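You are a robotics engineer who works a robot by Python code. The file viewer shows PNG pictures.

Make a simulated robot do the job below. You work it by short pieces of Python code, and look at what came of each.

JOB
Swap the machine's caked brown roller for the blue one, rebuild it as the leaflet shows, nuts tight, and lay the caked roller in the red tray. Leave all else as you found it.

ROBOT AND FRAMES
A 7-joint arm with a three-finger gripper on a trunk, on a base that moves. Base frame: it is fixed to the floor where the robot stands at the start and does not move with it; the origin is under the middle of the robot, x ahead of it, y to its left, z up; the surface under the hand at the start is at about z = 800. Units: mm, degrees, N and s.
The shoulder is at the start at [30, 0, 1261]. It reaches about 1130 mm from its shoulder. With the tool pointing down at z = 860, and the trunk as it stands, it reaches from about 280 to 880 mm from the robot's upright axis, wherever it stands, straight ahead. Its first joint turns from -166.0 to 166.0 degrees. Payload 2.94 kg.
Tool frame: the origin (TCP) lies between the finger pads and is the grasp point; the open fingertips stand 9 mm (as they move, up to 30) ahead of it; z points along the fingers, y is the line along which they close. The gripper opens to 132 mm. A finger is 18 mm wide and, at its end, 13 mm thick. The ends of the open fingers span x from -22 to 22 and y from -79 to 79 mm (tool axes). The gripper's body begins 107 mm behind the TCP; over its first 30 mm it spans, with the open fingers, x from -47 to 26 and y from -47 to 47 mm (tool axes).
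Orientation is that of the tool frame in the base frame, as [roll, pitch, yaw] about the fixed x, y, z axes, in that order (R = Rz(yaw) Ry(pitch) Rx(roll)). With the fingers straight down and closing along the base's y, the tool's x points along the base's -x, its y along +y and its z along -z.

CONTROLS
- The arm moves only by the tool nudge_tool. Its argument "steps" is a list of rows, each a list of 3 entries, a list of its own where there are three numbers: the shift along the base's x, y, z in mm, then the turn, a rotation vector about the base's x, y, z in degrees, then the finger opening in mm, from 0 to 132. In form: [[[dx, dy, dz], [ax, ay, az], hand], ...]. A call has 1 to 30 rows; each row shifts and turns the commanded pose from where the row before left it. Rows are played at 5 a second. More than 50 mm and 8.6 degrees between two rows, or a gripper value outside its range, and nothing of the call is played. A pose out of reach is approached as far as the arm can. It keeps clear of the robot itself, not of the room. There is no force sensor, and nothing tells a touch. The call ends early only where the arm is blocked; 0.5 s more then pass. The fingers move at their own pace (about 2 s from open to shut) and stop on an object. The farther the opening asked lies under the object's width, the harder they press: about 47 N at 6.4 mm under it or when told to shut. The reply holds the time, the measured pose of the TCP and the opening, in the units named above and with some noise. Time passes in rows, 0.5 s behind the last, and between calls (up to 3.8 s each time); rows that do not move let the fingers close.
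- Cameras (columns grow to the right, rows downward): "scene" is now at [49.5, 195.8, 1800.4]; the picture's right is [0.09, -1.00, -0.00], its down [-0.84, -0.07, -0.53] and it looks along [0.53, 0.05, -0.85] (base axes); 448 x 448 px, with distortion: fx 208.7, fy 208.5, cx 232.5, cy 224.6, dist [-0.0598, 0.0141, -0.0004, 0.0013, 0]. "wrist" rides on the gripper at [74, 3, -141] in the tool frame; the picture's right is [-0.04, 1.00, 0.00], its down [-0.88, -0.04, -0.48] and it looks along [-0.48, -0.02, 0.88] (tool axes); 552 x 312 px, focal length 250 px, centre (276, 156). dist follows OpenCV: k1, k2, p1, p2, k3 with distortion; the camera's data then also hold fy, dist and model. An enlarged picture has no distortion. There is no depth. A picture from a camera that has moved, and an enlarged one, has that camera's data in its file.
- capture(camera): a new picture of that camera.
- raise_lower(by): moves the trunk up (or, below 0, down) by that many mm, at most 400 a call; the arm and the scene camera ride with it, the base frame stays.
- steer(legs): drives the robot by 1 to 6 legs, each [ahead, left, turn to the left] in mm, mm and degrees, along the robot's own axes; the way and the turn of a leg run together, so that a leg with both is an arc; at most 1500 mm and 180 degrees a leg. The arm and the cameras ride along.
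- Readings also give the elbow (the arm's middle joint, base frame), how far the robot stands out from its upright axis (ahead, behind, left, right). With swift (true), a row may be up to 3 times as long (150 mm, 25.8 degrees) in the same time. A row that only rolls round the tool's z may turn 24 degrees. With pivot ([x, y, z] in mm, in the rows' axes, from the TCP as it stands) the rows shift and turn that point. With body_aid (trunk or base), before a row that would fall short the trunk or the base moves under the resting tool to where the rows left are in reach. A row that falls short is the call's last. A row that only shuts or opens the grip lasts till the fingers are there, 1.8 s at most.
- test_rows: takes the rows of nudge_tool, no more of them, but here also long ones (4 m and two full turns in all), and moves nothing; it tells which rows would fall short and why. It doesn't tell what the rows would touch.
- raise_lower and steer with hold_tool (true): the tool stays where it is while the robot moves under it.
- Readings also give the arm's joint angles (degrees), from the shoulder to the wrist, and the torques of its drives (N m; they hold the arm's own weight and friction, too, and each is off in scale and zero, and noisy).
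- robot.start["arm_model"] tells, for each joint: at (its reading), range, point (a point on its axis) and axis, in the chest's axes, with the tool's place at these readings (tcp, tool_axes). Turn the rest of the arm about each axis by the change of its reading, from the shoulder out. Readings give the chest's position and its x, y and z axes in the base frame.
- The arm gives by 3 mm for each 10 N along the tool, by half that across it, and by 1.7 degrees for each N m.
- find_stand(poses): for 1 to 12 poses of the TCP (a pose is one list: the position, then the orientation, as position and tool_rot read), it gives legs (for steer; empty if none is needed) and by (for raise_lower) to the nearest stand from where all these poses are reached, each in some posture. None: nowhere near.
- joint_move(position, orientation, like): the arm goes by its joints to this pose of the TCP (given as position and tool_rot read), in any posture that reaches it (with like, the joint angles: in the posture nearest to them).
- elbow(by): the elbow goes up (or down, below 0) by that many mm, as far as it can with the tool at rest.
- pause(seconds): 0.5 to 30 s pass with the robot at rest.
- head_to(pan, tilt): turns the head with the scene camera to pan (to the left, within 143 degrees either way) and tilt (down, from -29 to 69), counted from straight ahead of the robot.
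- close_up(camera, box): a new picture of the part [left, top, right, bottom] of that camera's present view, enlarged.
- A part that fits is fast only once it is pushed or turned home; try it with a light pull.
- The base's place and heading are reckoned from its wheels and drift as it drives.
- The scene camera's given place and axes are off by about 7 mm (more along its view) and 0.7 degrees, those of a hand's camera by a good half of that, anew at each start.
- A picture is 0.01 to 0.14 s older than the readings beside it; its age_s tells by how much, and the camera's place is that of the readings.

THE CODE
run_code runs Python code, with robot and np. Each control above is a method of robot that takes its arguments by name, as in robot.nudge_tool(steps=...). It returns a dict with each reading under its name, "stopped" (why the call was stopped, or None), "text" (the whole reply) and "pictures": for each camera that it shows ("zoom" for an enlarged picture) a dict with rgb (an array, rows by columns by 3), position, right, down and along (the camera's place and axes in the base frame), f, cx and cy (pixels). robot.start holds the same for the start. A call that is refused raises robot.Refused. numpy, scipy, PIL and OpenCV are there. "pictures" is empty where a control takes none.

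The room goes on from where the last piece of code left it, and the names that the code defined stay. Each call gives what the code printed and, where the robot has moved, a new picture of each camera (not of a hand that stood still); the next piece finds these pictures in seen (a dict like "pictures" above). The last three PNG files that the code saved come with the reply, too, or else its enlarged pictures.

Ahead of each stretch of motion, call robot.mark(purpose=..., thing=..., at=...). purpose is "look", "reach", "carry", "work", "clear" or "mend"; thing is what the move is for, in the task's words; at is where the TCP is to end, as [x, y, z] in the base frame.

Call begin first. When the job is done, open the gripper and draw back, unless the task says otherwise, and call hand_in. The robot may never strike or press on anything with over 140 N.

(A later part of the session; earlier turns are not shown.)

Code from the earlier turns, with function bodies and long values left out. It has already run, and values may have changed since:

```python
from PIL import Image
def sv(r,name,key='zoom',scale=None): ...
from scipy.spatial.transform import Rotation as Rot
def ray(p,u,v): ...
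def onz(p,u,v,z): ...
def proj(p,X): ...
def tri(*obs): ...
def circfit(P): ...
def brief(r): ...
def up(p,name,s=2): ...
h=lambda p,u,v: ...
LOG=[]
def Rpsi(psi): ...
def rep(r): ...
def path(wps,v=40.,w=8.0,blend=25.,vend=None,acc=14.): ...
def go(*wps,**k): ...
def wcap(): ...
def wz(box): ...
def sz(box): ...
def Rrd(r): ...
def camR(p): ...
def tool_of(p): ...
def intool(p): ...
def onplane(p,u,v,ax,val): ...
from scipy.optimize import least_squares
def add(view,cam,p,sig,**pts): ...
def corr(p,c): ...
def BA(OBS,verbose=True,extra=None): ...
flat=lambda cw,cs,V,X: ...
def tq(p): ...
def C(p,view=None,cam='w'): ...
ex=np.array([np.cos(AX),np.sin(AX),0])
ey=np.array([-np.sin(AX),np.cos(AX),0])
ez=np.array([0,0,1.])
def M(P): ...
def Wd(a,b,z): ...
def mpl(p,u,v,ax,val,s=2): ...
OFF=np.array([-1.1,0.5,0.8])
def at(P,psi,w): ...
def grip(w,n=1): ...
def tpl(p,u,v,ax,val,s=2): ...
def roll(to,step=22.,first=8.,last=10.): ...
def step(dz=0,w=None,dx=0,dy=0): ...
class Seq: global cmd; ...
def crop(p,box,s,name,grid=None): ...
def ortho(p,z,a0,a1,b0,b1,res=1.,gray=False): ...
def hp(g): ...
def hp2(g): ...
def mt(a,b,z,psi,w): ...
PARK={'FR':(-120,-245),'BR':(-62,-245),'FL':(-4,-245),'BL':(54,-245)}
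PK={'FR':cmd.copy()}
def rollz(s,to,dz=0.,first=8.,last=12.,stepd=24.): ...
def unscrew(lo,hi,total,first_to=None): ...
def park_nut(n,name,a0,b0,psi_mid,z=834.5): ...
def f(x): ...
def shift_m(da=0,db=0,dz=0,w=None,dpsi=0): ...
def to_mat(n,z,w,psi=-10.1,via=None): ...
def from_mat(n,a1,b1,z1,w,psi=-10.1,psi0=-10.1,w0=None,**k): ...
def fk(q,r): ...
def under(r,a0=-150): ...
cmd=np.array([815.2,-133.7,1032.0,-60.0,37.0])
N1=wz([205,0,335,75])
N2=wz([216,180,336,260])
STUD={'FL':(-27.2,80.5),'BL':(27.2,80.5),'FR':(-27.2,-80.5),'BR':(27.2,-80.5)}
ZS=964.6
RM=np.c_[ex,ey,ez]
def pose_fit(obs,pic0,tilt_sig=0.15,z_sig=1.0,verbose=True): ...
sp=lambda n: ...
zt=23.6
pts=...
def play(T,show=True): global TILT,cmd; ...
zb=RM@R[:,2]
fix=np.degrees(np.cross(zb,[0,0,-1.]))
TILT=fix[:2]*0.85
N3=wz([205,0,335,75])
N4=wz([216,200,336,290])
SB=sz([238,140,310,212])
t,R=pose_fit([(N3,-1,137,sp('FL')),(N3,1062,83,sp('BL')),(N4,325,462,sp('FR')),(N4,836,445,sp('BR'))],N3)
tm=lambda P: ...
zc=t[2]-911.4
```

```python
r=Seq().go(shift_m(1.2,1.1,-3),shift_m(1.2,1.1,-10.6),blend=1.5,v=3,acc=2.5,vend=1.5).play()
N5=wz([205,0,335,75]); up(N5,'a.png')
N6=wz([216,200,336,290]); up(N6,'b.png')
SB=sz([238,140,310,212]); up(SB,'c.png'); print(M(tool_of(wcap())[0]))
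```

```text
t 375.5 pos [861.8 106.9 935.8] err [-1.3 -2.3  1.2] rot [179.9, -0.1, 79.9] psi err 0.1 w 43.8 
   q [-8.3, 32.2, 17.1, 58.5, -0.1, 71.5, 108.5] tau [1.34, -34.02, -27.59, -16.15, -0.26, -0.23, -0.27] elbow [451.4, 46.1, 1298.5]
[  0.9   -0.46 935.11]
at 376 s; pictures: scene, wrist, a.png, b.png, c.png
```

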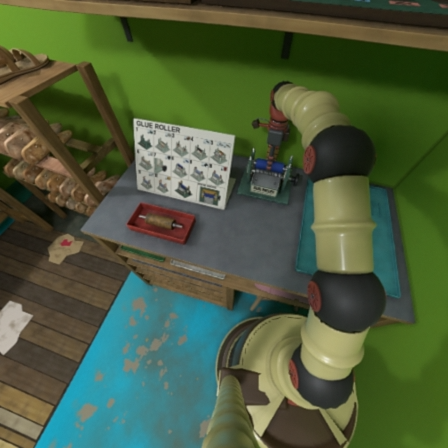

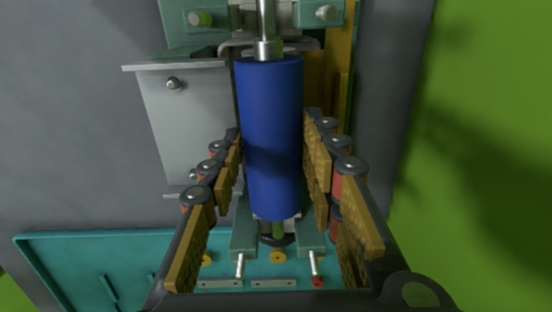

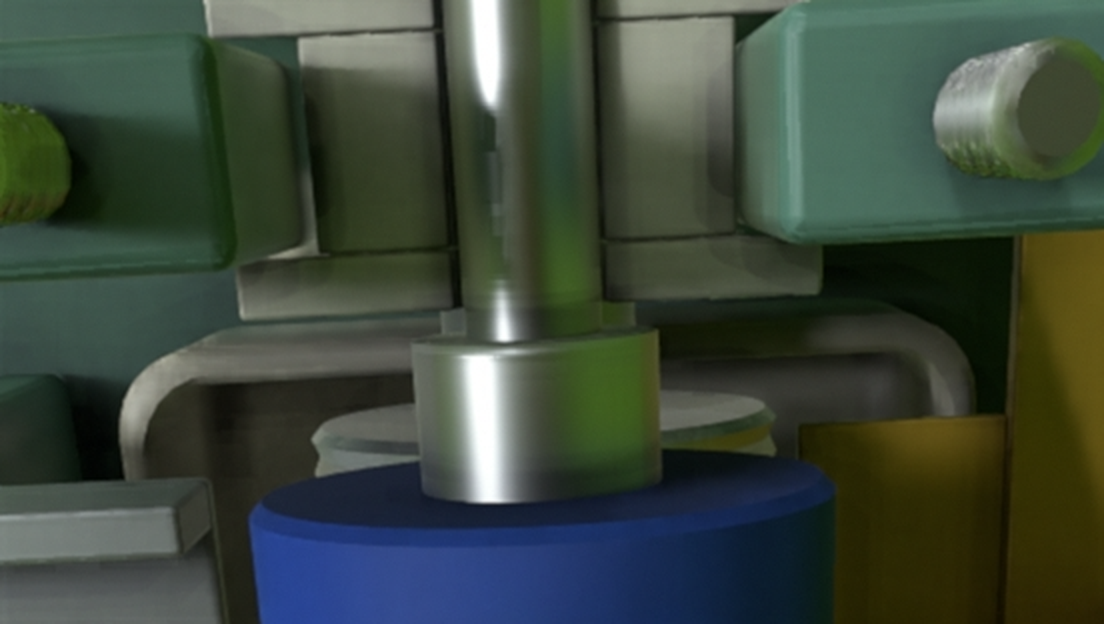

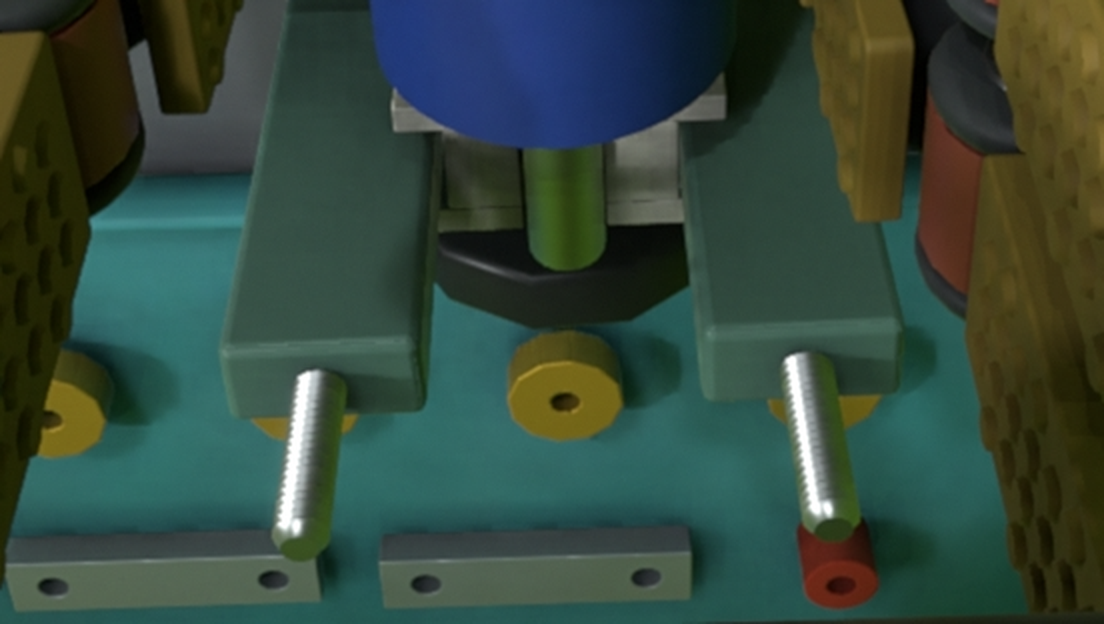

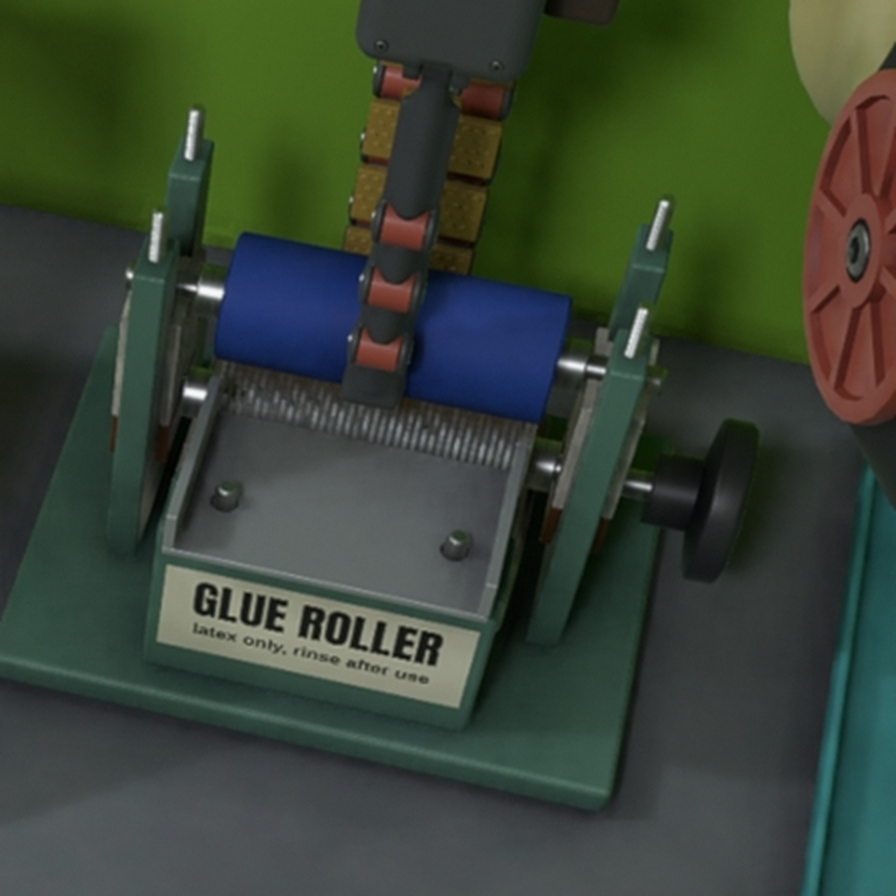

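```python
S=robot.capture(camera="scene")['pictures']['scene']; up(S,'a.png')
z=sz([238,140,310,212]); Image.fromarray(z['rgb']).save('b.png')
w=wcap(); up(w,'c.png')
print(M(tool_of(w)[0]), PK)
```

```text
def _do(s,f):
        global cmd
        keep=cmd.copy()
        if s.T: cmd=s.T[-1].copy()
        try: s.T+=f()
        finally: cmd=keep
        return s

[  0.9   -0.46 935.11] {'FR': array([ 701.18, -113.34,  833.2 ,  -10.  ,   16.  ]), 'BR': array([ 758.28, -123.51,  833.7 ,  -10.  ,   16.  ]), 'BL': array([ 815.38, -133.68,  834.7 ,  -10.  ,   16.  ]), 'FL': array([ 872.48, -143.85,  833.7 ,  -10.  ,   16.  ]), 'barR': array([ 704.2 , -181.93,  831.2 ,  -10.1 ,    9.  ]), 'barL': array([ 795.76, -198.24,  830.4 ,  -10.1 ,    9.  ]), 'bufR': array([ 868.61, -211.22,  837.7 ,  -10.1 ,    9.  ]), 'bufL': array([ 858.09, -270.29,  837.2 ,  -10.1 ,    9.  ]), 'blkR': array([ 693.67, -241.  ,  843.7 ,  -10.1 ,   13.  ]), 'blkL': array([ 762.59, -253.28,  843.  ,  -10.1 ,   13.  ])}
at 376 s; pictures: a.png, b.png, c.png
```

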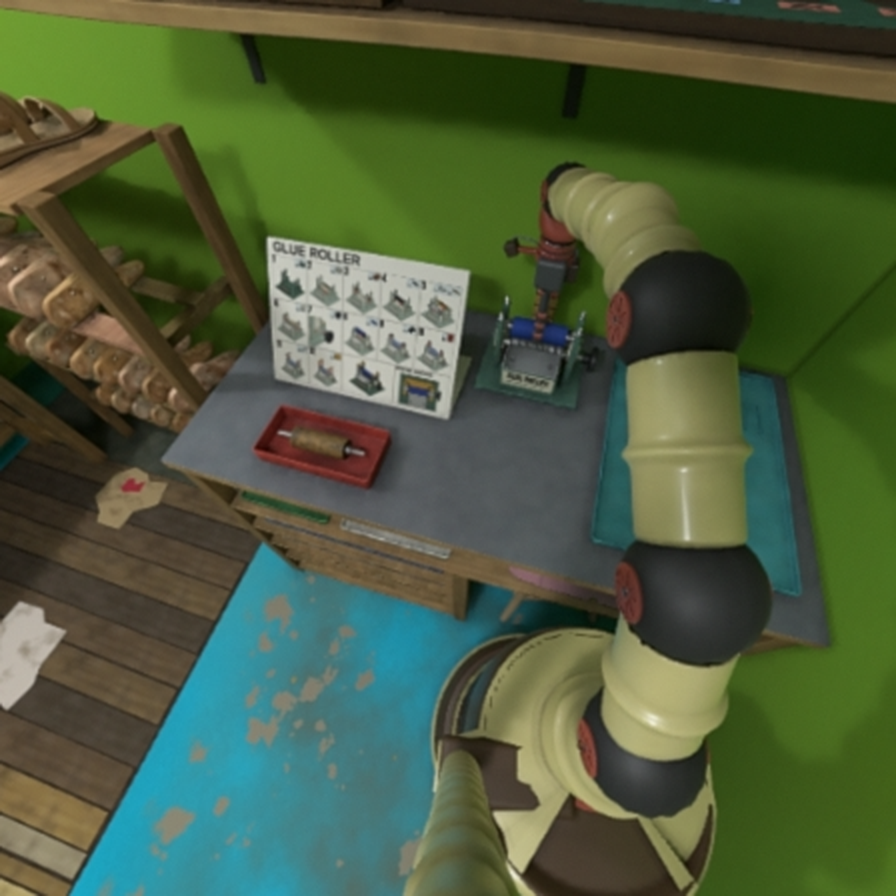

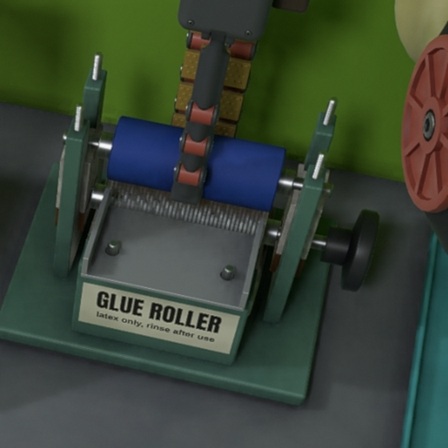

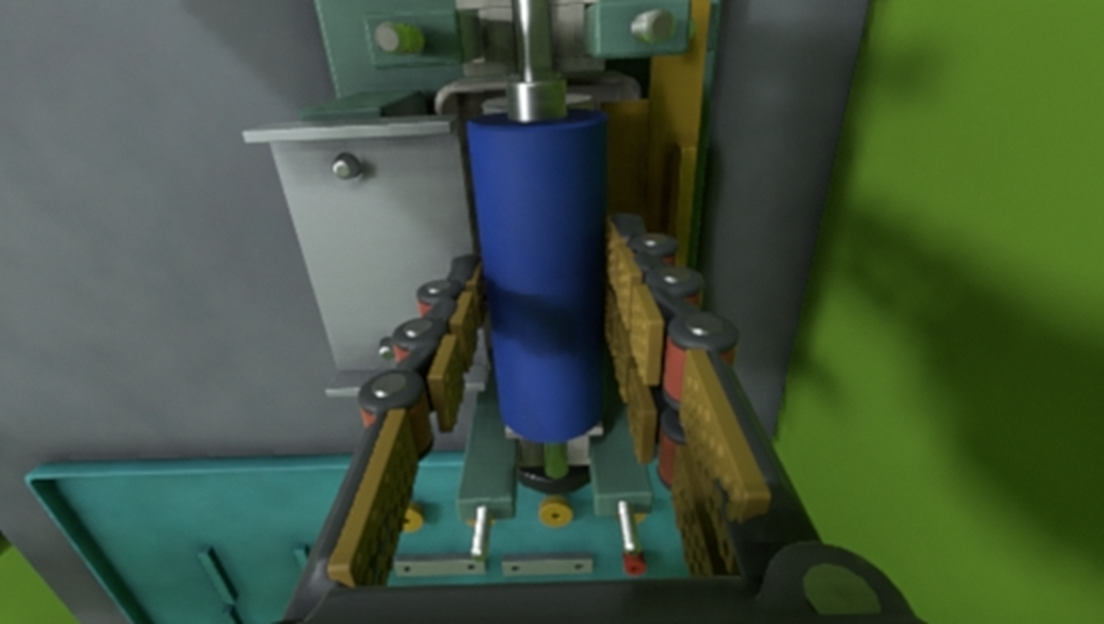

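```python
z=sz([128,112,240,212]); up(z,'a.png',2)
z=sz([150,155,228,212]); up(z,'b.png',2)
z=sz([190,178,226,210]); up(z,'c.png',2)
```

```text
at 376 s; pictures: a.png, b.png, c.png
```

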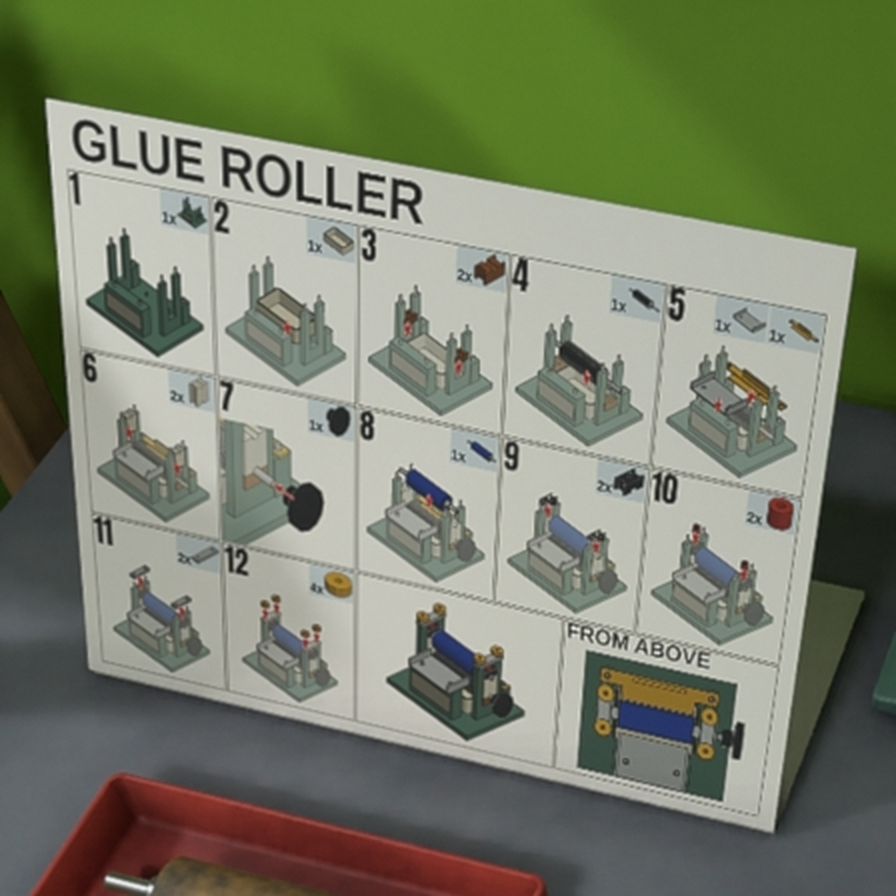

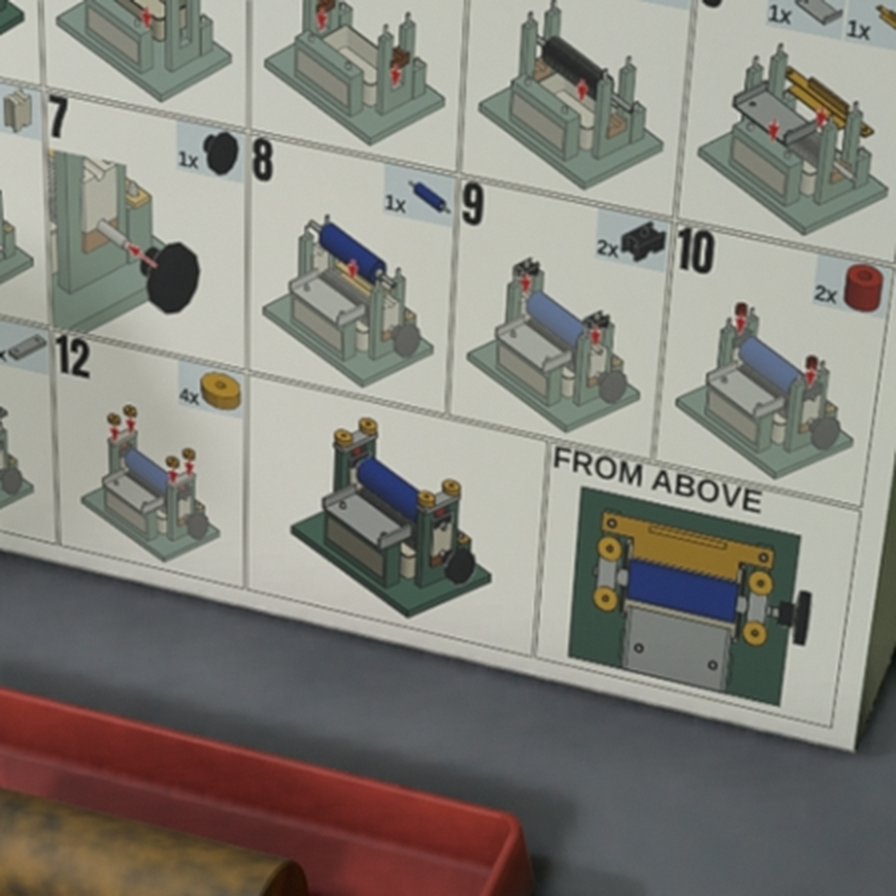

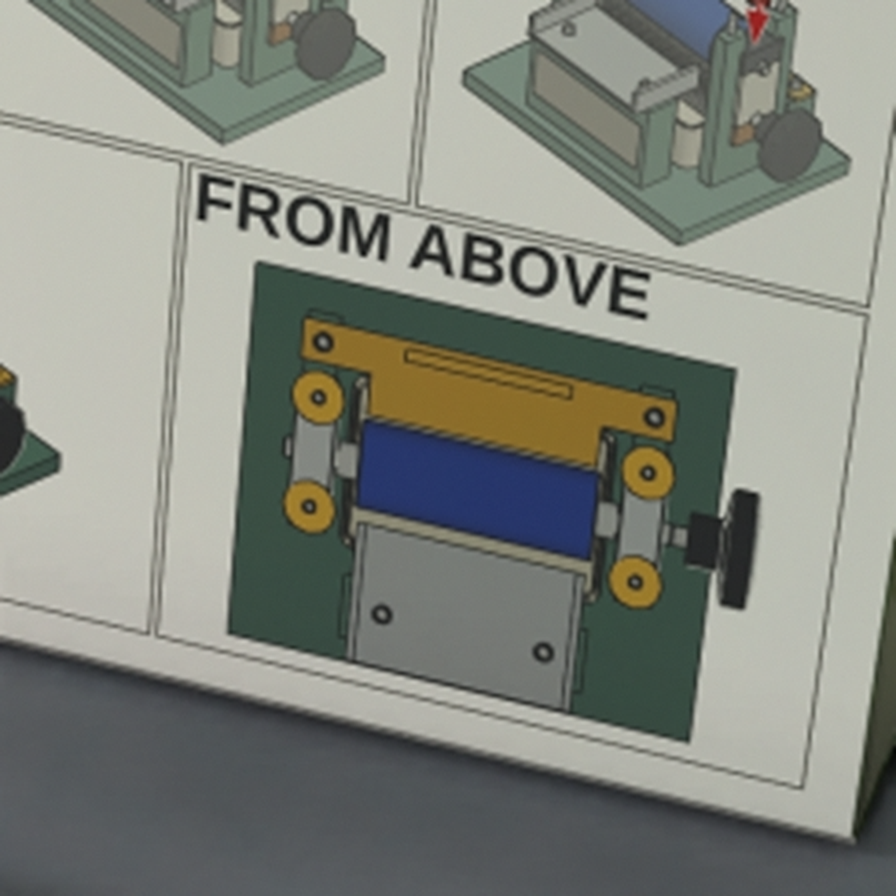

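```python
p=shift_m(dz=72,w=58)
robot.mark(purpose="clear",thing="blue roller",at=[float(x) for x in p[:3]])
r=Seq().grip(58).go(p,acc=9,vend=8).play()
print(under(r))
w=wcap(); up(w,'a.png'); Rw=w
z=sz([238,140,310,212]); up(z,'b.png',2)
print(M(tool_of(w)[0]))
```

```text
t 377.7 pos [ 861.3  106.5 1005.7] err [-1.8 -2.7 -0.9] rot [179.8, 0.5, 80.0] psi err 0.2 w 57.6 
   q [-8.5, 32.4, 12.9, 54.6, -0.6, 79.7, 108.7] tau [1.07, -33.63, -27.24, -16.2, -0.25, 0.23, -0.23] elbow [444.1, 44.9, 1308.2]
1304.704082699841
[   0.06   -0.8  1005.75]
at 378 s; pictures: scene, wrist, a.png, b.png
```

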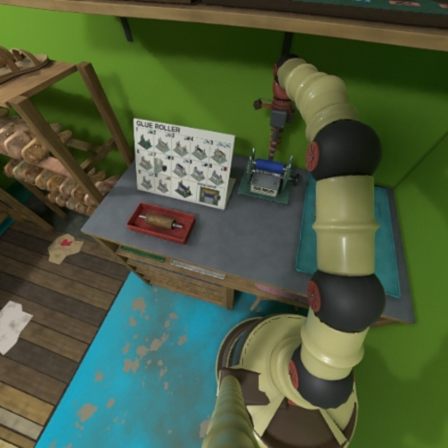

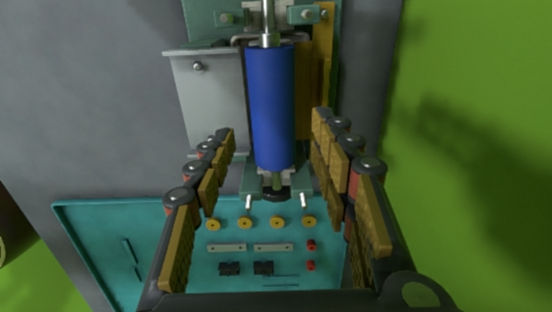

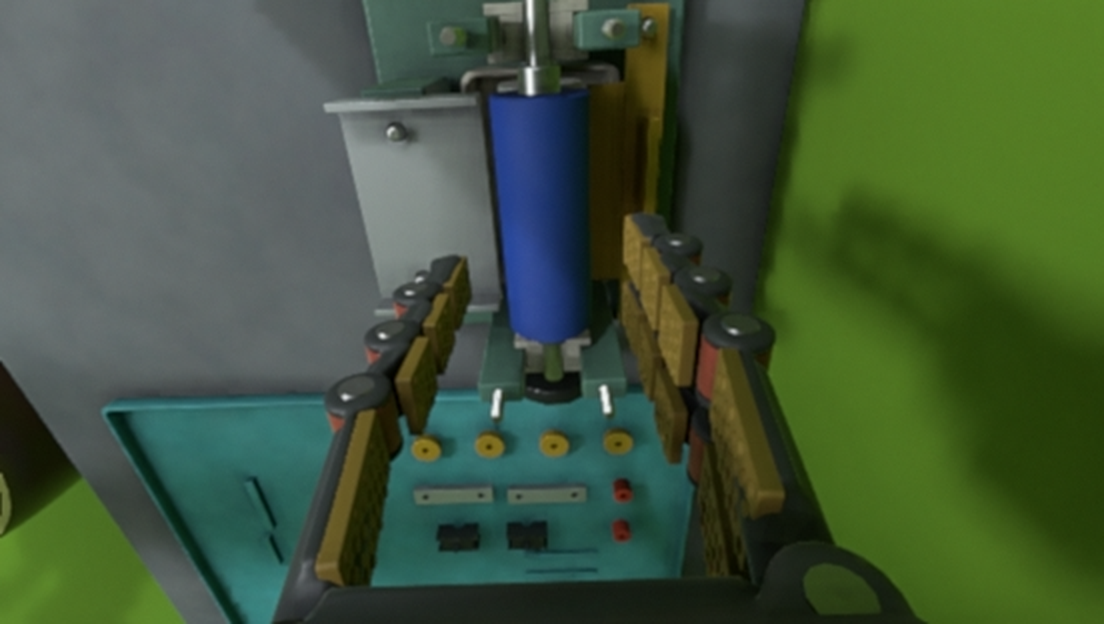

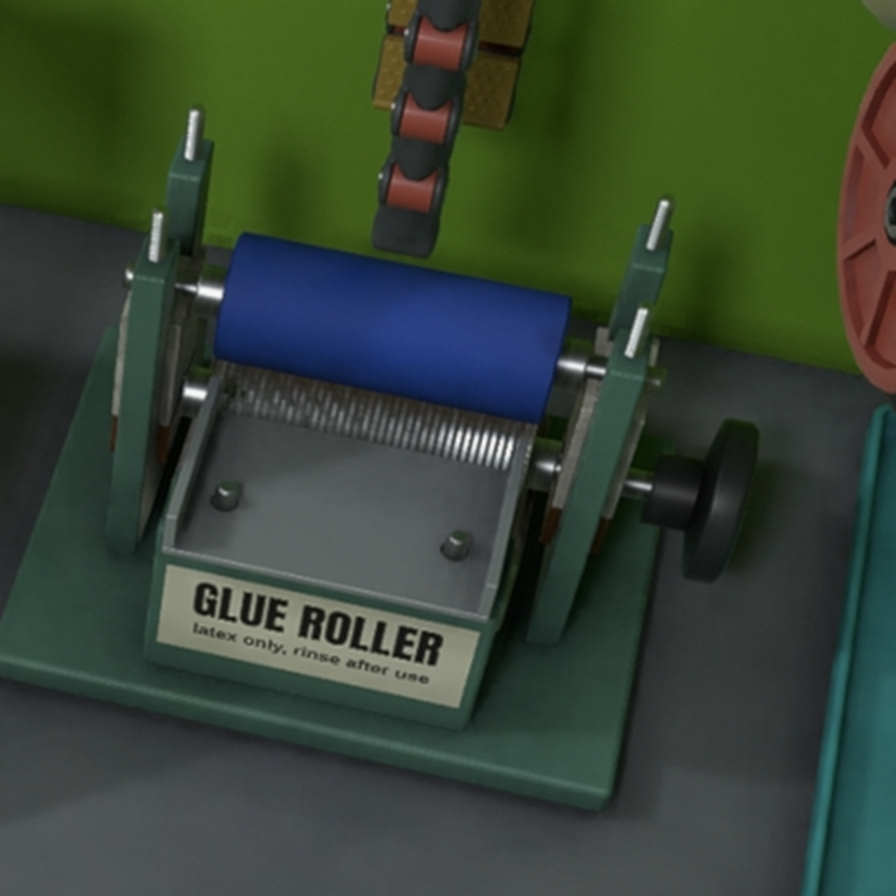

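```python
z1=wz([206,0,336,73]); up(z1,'a.png',2)
z2=wz([211,145,341,218]); up(z2,'b.png',2)
print(z1['rgb'].shape)
```

```text
(312, 552, 3)
at 378 s; pictures: a.png, b.png
```

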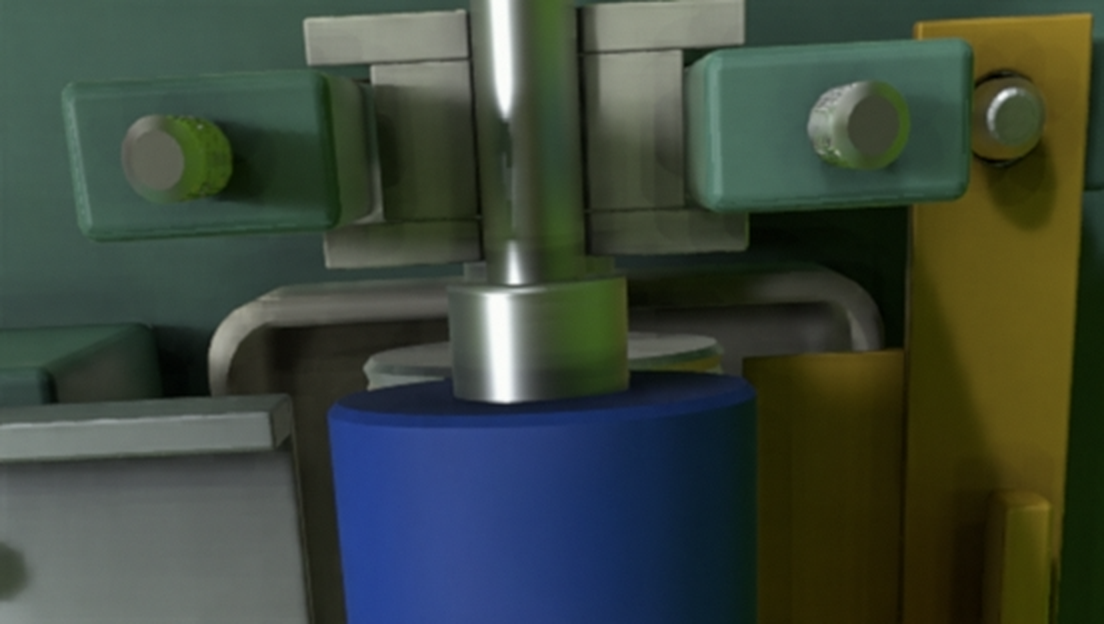

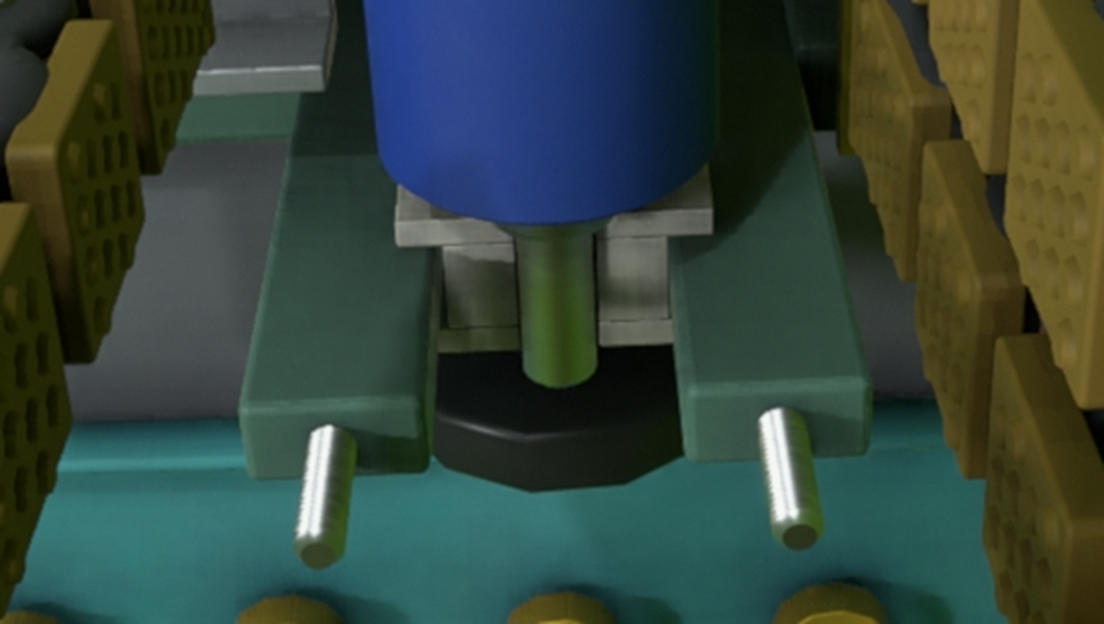

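```python
t,R=pose_fit([(z1,155,160,sp('FL')),(z1,874,124,sp('BL')),(z2,317,554,sp('FR')),(z2,799,536,sp('BR'))],z1)
def fpl(p,u,v,ax,val,t,R):
    o,d=ray(tq(p),(u+.5)/2-.5,(v+.5)/2-.5);o=t+R@o;d=R@d;return (o+d*(val-o[ax])/d[ax]).round(2)
print('L crest',fpl(z1,545,424,2,933,t,R),'R crest',fpl(z2,550,225,2,933,t,R))
print('collar L end',fpl(z1,538,285,2,911.4+7.5,t,R),'collar root',fpl(z1,540,401,2,911.4+7.5,t,R))
for u,v in [(325,267),(748,250),(305,18),(745,1),(372,65),(682,50),(383,222),(690,213)]: print('cream L',fpl(z1,u,v,2,911.4,t,R))
for u,v in [(397,222),(712,208),(397,246),(712,233),(440,352),(672,344)]: print('cream R',fpl(z2,u,v,2,911.4,t,R))
for u,v in [(63,84),(80,240),(340,229),(328,70),(698,52),(972,38),(968,200),(708,212)]: print('post',fpl(z1,u,v,2,945,t,R))
```

```text
tool [   0.74    0.61 1006.79] corr [ 0.68  1.4   1.04 -0.07  0.02 -0.  ] res [ 0.2 -0.6 -0.3  0.3  0.1  0.5  0.1  0. ] rot [179.78   0.5   90.1 ]
L crest [  0.78  57.16 933.  ] R crest [  0.35 -57.96 933.  ]
collar L end [  0.54  68.13 918.9 ] collar root [  0.16  57.74 918.9 ]
cream L [-20.76  70.24 911.4 ]
cream L [ 21.52  69.96 911.4 ]
cream L [-20.46  91.46 911.4 ]
cream L [ 21.37  91.1  911.4 ]
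cream L [-14.46  87.36 911.4 ]
cream L [ 15.31  87.36 911.4 ]
cream L [-14.61  73.97 911.4 ]
cream L [ 15.8   73.48 911.4 ]
cream R [-20.25 -70.41 911.4 ]
cream R [ 21.45 -70.25 911.4 ]
cream R [-20.54 -74.2  911.4 ]
cream R [ 21.43 -74.18 911.4 ]
cream R [-16.   -91.82 911.4 ]
cream R [ 15.85 -92.05 911.4 ]
post [-37.41  86.17 945.  ]
post [-37.85  74.7  945.  ]
post [-15.65  74.59 945.  ]
post [-15.46  86.25 945.  ]
post [ 15.05  86.26 945.  ]
post [ 37.58  86.31 945.  ]
post [ 37.77  74.52 945.  ]
post [ 15.69  74.55 945.  ]
at 378 s; pictures: none, as the robot has not moved
```

```python
def to_pick(n,z,w,psi=-10.1,da=0,db=0,ztop=1018):
    a,b=PARK[n];a+=da;b+=db;m=M(cmd[:3]+OFF);p0=cmd[3]
    wps=[]
    if m[2]<1000: wps.append(mt(m[0],m[1],ztop,p0,cmd[4]))
    wps+=[mt(m[0]+(a-m[0])*.6,-225,ztop-4,p0+(psi-p0)*.65,w),mt(a,b,915,psi,w),mt(a,b,z,psi,w)]
    bl=[12,70,35][-(len(wps)-1):]
    r=go(*wps,blend=bl,vend=3,acc=9); print('under',under(r)); return r
p=mt(-105,-370,843,-10.1,32)
robot.mark(purpose="reach",thing="black block (right)",at=[float(x) for x in p[:3]])
r=to_pick('blkR',862,32,db=2)
w=wcap(); z=wz([206,75,346,195]); up(z,'a.png',2); print(M(tool_of(w)[0]))
```

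```text
t 382.2 pos [ 692.3 -239.4  859.7] err [-1.7 -0.4 -1.5] rot [179.9, 0.2, 169.7] psi err -0.2 w 31.5 
   q [23.7, 14.4, 29.0, 83.0, 0.2, 53.1, -13.5] tau [0.98, -27.02, -24.97, -14.08, -0.25, 0.23, -0.22] elbow [363.4, -98.3, 1343.3]
under 1160.456379079477
[-106.   -371.45  859.61]
at 382 s; pictures: scene, wrist, a.png
```

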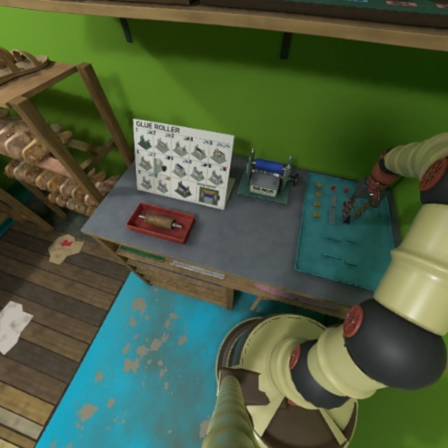

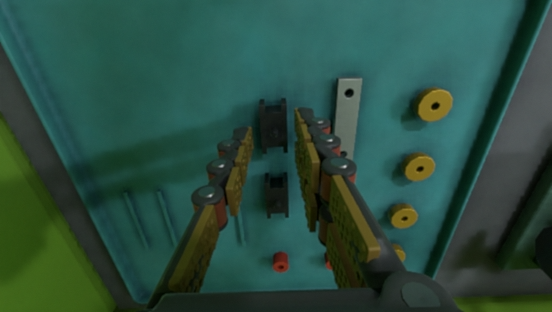

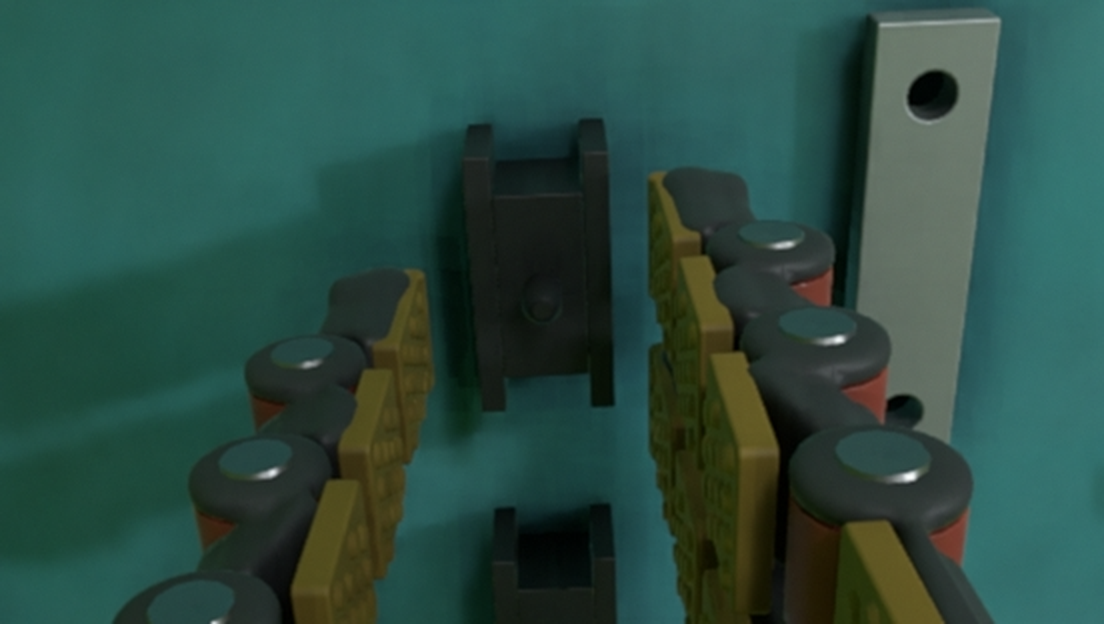

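```python
def rect(z,pts,zt):
    P=np.array([tpl(z,u,v,2,zt) for u,v in pts])
    c=P.mean(0);L=(np.linalg.norm(P[0]-P[3])+np.linalg.norm(P[1]-P[2]))/2;Wd_=(np.linalg.norm(P[0]-P[1])+np.linalg.norm(P[3]-P[2]))/2
    d=(P[0]+P[1]-P[2]-P[3]);print('zt',zt,'centre',c.round(2),'L',L.round(2),'W',Wd_.round(2),'ang',np.degrees(np.arctan2(d[1],d[0])).round(2))
for zt in (39.5,40.6,42): rect(z,[(464,157),(608,151),(613,405),(483,411)],zt)
for zt in (57,58.6,60):print(tpl(z,467,125,2,zt),tpl(z,603,119,2,zt))
print(tpl(z,541,301,2,33.3))
g=z['rgb'].astype(float); g=np.clip((g/255)**0.6*255,0,255).astype(np.uint8); Image.fromarray(g).resize((1104,624),Image.LANCZOS).save('a.png')
```

```text
zt 39.5 centre [ 2.17  0.39 39.5 ] L 41.39 W 20.67 ang 0.22
zt 40.6 centre [ 1.7   0.37 40.6 ] L 41.64 W 20.8 ang 0.22
zt 42 centre [ 1.11  0.34 42.  ] L 41.96 W 20.96 ang 0.22
[ 22.56 -10.36  57.  ] [22.54 10.79 57.  ]
[ 22.11 -10.48  58.6 ] [22.09 10.84 58.6 ]
[ 21.71 -10.58  60.  ] [21.69 10.89 60.  ]
[ 2.65  0.24 33.3 ]
at 382 s; pictures: a.png
```

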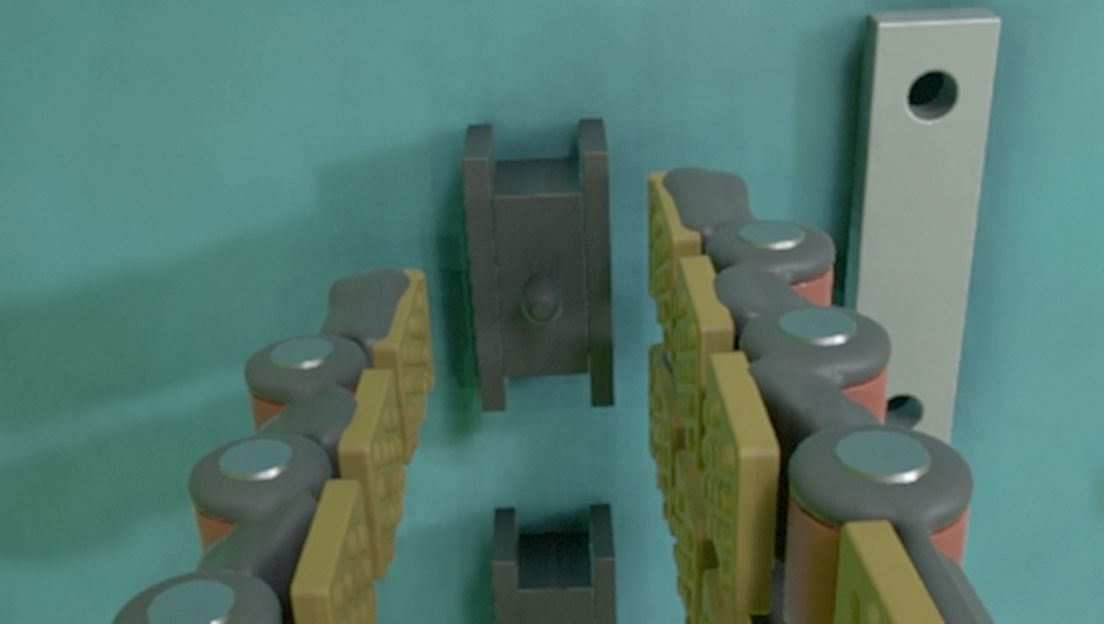

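```python
p=shift_m(-1.7,0.35,-13.0)
r=Seq().go(p,v=6,acc=4,vend=2).grip(13).play()
w=wcap(); z=wz([216,85,336,185]); 
def bright(z,name,g=0.6,s=2):
    a=np.clip((z['rgb']/255.)**g*255,0,255).astype(np.uint8); Image.fromarray(a).resize((int(a.shape[1]*s),int(a.shape[0]*s)),Image.LANCZOS).save(name)
bright(z,'a.png'); print(M(tool_of(w)[0]))
```

```text
t 384.6 pos [ 691.4 -238.9  846.8] err [-1.  -0.5 -1.4] rot [179.8, 0.1, 169.7] psi err -0.2 w 21.2 
   q [23.7, 15.0, 29.7, 83.2, 0.3, 51.8, -13.5] tau [1.14, -26.67, -25.43, -14.25, -0.16, 0.32, -0.23] elbow [364.8, -99.7, 1339.0]
[-106.78 -369.42  845.46]
at 385 s; pictures: scene, wrist, a.png
```

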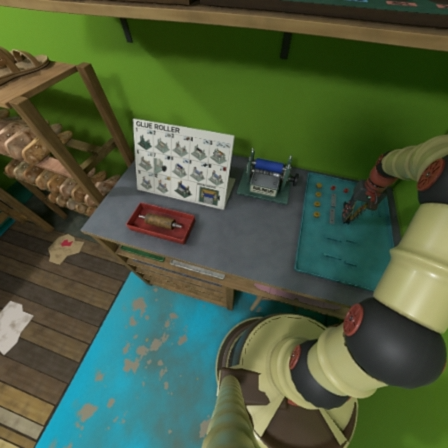

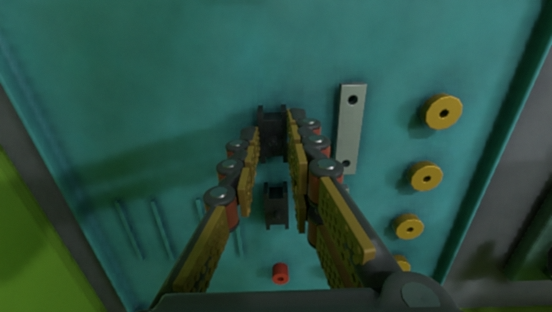

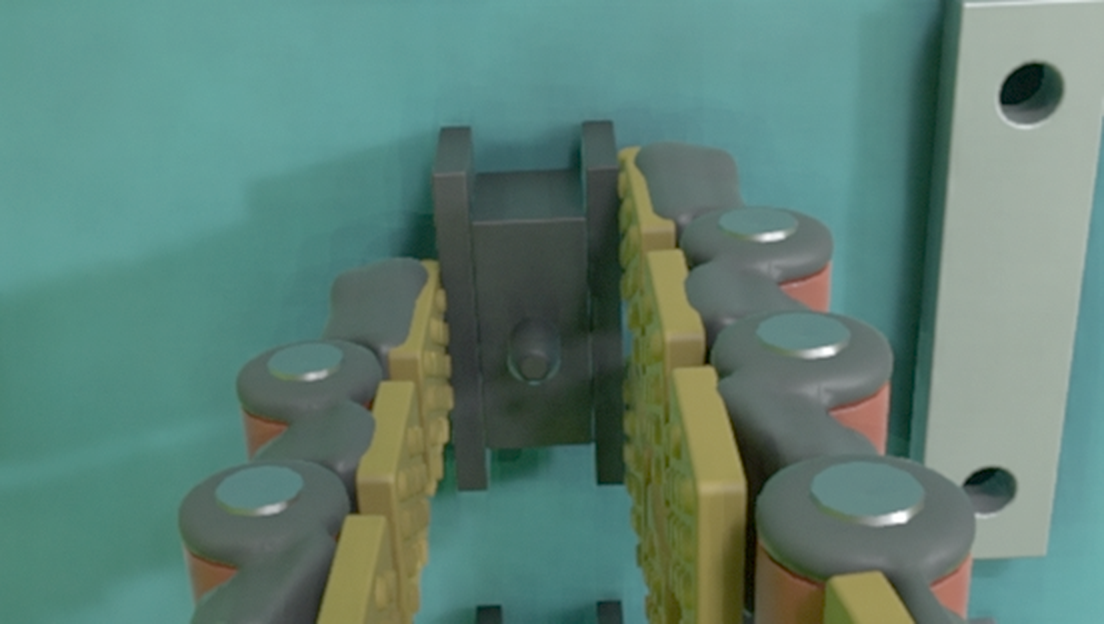

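```python
rect(z,[(433,174),(617,168),(623,484),(458,490)],27.3)
p=mt(0,-79,957,-10.1,13)
robot.mark(purpose="carry",thing="black block (right)",at=[float(x) for x in p[:3]])
PARK['blkR']=tuple(M(cmd[:3]+OFF)[:2])
r=from_mat('blkR',0,-79,998,13); print(under(r))
w=wcap(); z=wz([206,70,346,190]); bright(z,'a.png',.7); print(M(tool_of(w)[0]))
```

```text
zt 27.3 centre [ 0.25 -0.54 27.3 ] L 41.53 W 20.84 ang 0.29
t 388.8 pos [845.7  28.2 997.3] err [-2.7 -0.8  0.1] rot [179.9, 0.1, 169.7] psi err -0.2 w 21.2 
   q [-2.1, 27.8, 15.4, 60.4, 0.1, 76.0, 12.5] tau [1.04, -32.44, -26.82, -15.97, -0.13, 0.25, -0.27] elbow [427.2, 12.5, 1326.3]
1302.0941495514255
[ -0.75 -78.67 995.41]
at 389 s; pictures: scene, wrist, a.png
```

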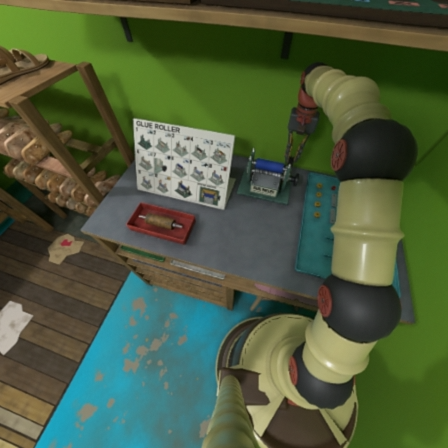

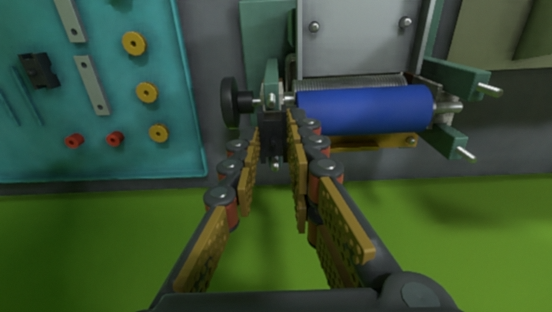

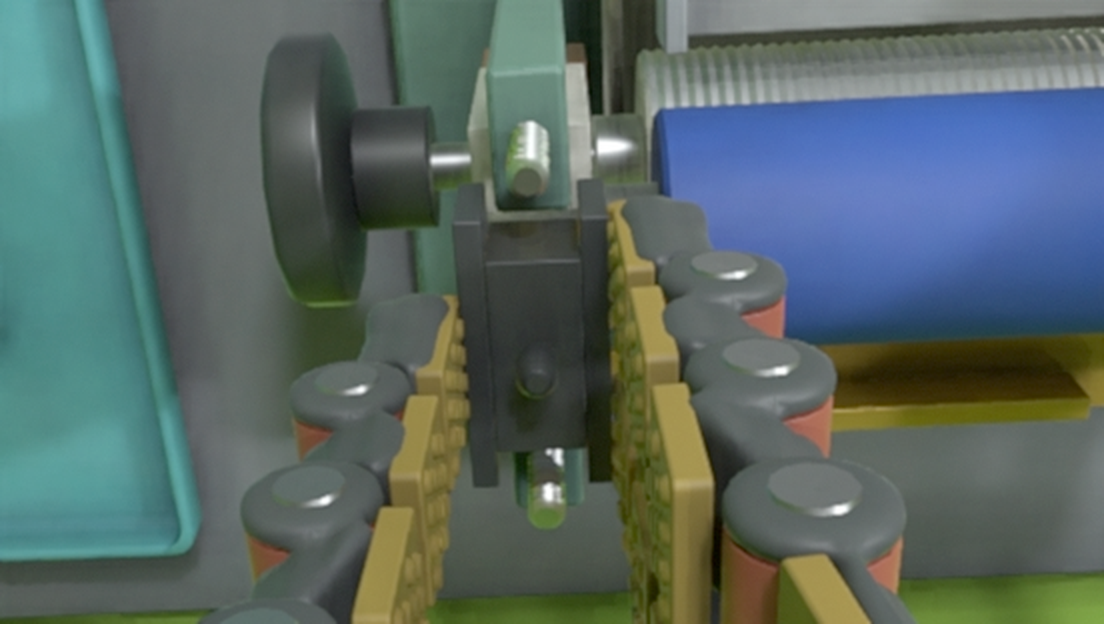

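```python
zA=z
zB=wz([420,60,552,175]); up(zB,'b.png',2)
zC=wz([241,85,306,135]); bright(zC,'a.png',.7)
zD=wz([241,130,306,180]); bright(zD,'c.png',.7)
print(zB['rgb'].shape,zC['rgb'].shape)
```

```text
(312, 552, 3) (312, 552, 3)
at 389 s; pictures: b.png, a.png, c.png
```

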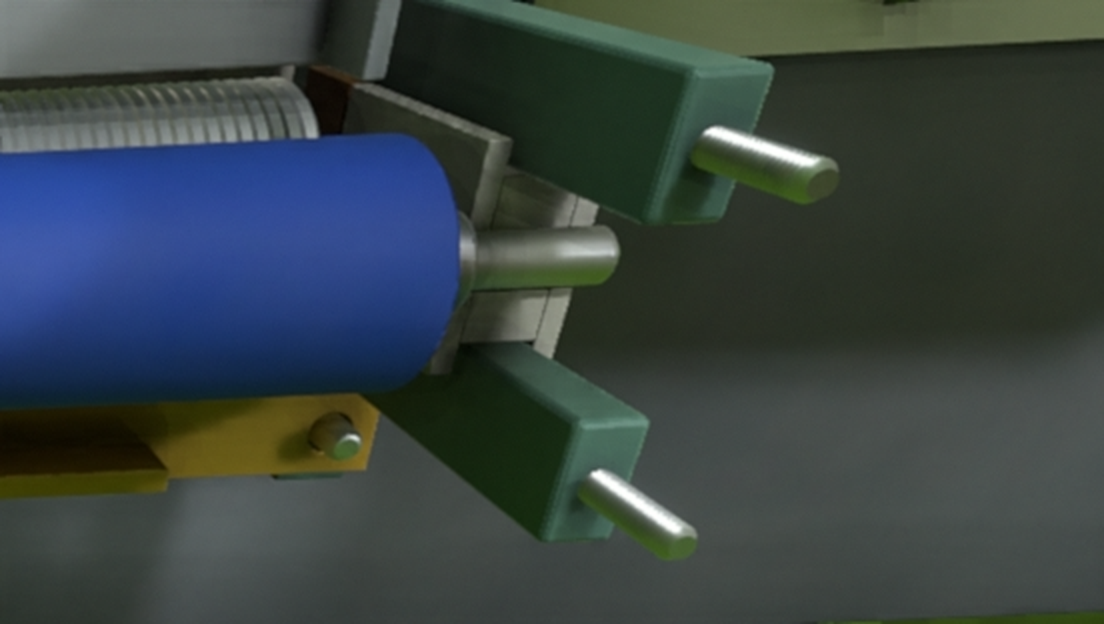

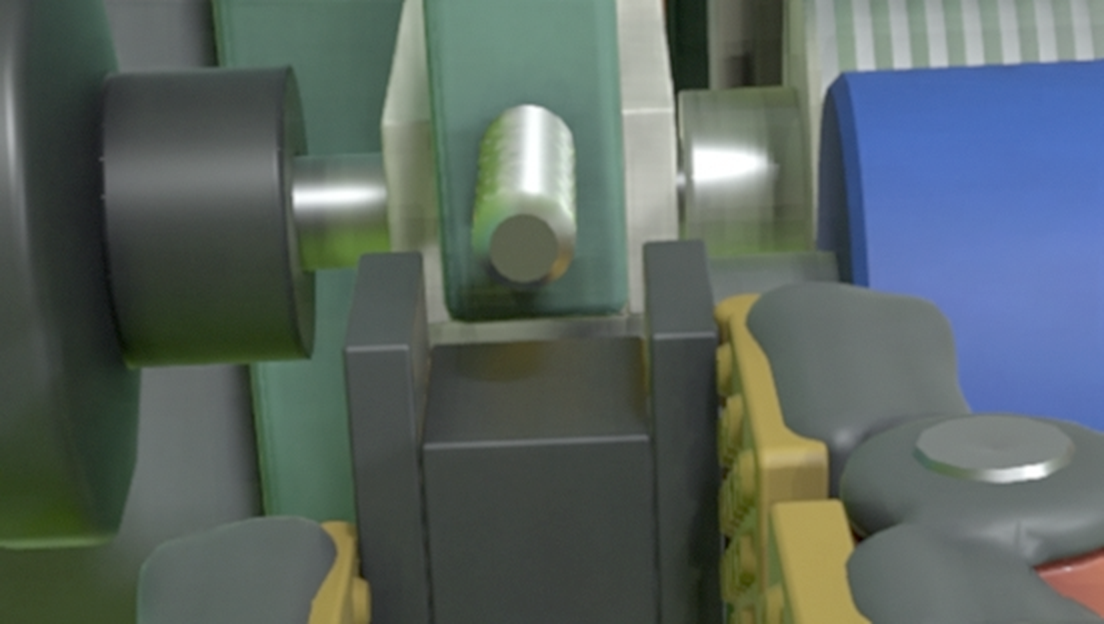

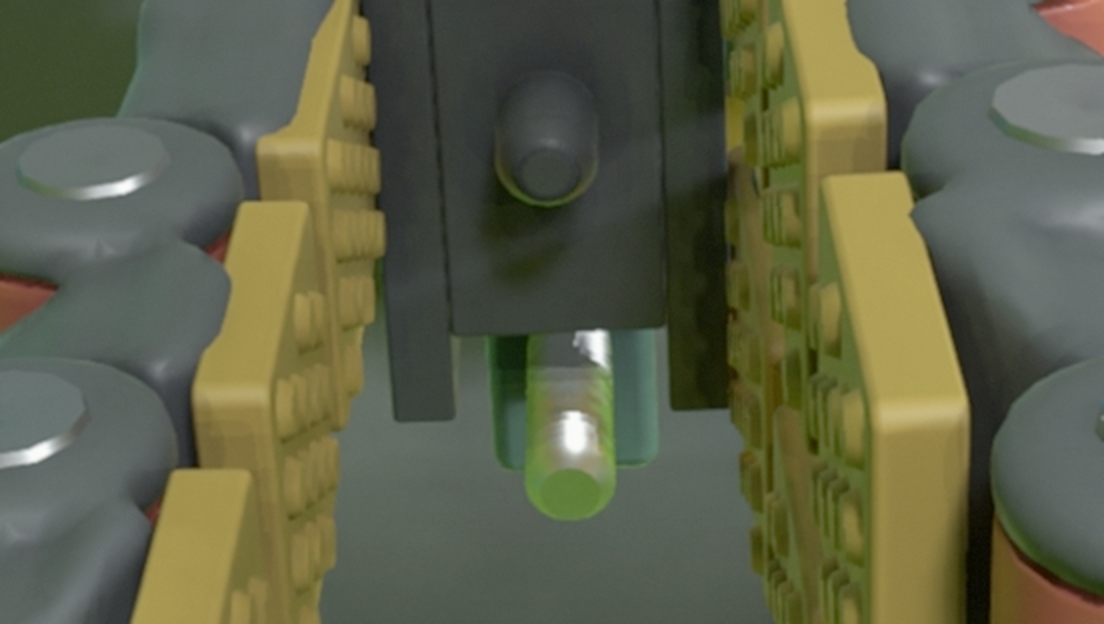

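```python
t,R=pose_fit([(zC,524,248,sp('FR')),(zD,571,494,sp('BR')),(zB,822,184,sp('FL')),(zB,682,547,sp('BL'))],zC)
def body_fit(obs,x0,sig=(5,5,5,3,3,3),dims=None):
    def f(x):
        Rb=Rot.from_rotvec(np.radians(x[3:6])).as_matrix();res=[]
        for p,u,v,P in obs:
            res+=list((proj(tq(p),x[:3]+Rb@np.array(P,float))-[(u+.5)/2-.5,(v+.5)/2-.5])/1.0)
        return res+list((x[:6]-x0)/sig)
    s=least_squares(f,np.array(x0,float));print('body',s.x.round(2),'res',s.fun[:-6].round(1))
    return s.x[:3],Rot.from_rotvec(np.radians(s.x[3:6])).as_matrix()
hl,hw,cl,cwid=20.8,10.45,14.9,6.7
ob=[(zC,346,349,(hl,-hw,0)),(zC,716,333,(hl,hw,0)),(zD,394,421,(-hl,-hw,0)),(zD,731,408,(-hl,hw,0)),
    (zC,424,445,(cl,-cwid,0)),(zC,650,436,(cl,cwid,0)),(zD,452,336,(-cl,-cwid,0)),(zD,665,326,(-cl,cwid,0)),
    (zC,360,254,(hl,-hw,18)),(zC,703,241,(hl,hw,18)),(zC,431,345,(cl,-cwid,18)),(zC,641,338,(cl,cwid,18))]
tb,Rb=body_fit(ob,[0,0,27.3,0,0,0])
print('top',t+R@tb,'bottom',t+R@(tb+Rb@[0,0,18]),Rot.from_matrix(R@Rb).as_euler('xyz',degrees=True))
for u,v in [(448,319),(626,314)]: print('post',fpl(zC,u,v,2,945,t,R))
```

```text
tool [ -1.97 -80.16 995.93] corr [-1.23 -1.49  0.52 -0.   -0.01 -0.14] res [ 0.1 -0.2 -0.1  0.2  0.1 -0.2 -0.2  0.2] rot [179.89   0.02 179.8 ]
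body [ 0.09 -0.36 27.51  0.49 -0.53  0.29] res [ 0.9  0.  -0.2  0.3  1.5  0.1 -1.5 -0.2 -1.9 -0.2  1.2 -0.5 -0.6  0.3  0.5  0.9  1.4  0.7 -1.3  0.  -0.8 -0.2  0.8 -1.2]
top [ -2.06 -80.47 968.42] bottom [ -1.89 -80.59 950.42] [-179.62    0.55  179.52]
post [-16.66 -86.18 945.  ]
post [-16.43 -74.74 945.  ]
at 389 s; pictures: none, as the robot has not moved
```

```python
r=go(shift_m(2.0,-0.2,-3.5,dpsi=0.45),v=3,acc=2,vend=1.5)
zC=wz([241,85,306,135]); bright(zC,'a.png',.7)
zD=wz([241,130,306,180]); bright(zD,'c.png',.7)
zB=wz([420,60,552,175]); up(zB,'b.png',2)
```

```text
t 389.9 pos [848.7  27.2 993.4] err [-1.7 -1.3 -0.3] rot [179.9, 0.2, 170.2] psi err -0.2 w 21.2 
   q [-2.0, 28.3, 15.4, 59.9, 0.0, 76.0, 11.9] tau [1.05, -32.34, -27.39, -16.13, -0.18, 0.29, -0.24] elbow [428.7, 9.0, 1322.0]
at 390 s; pictures: scene, wrist, a.png, c.png, b.png
```

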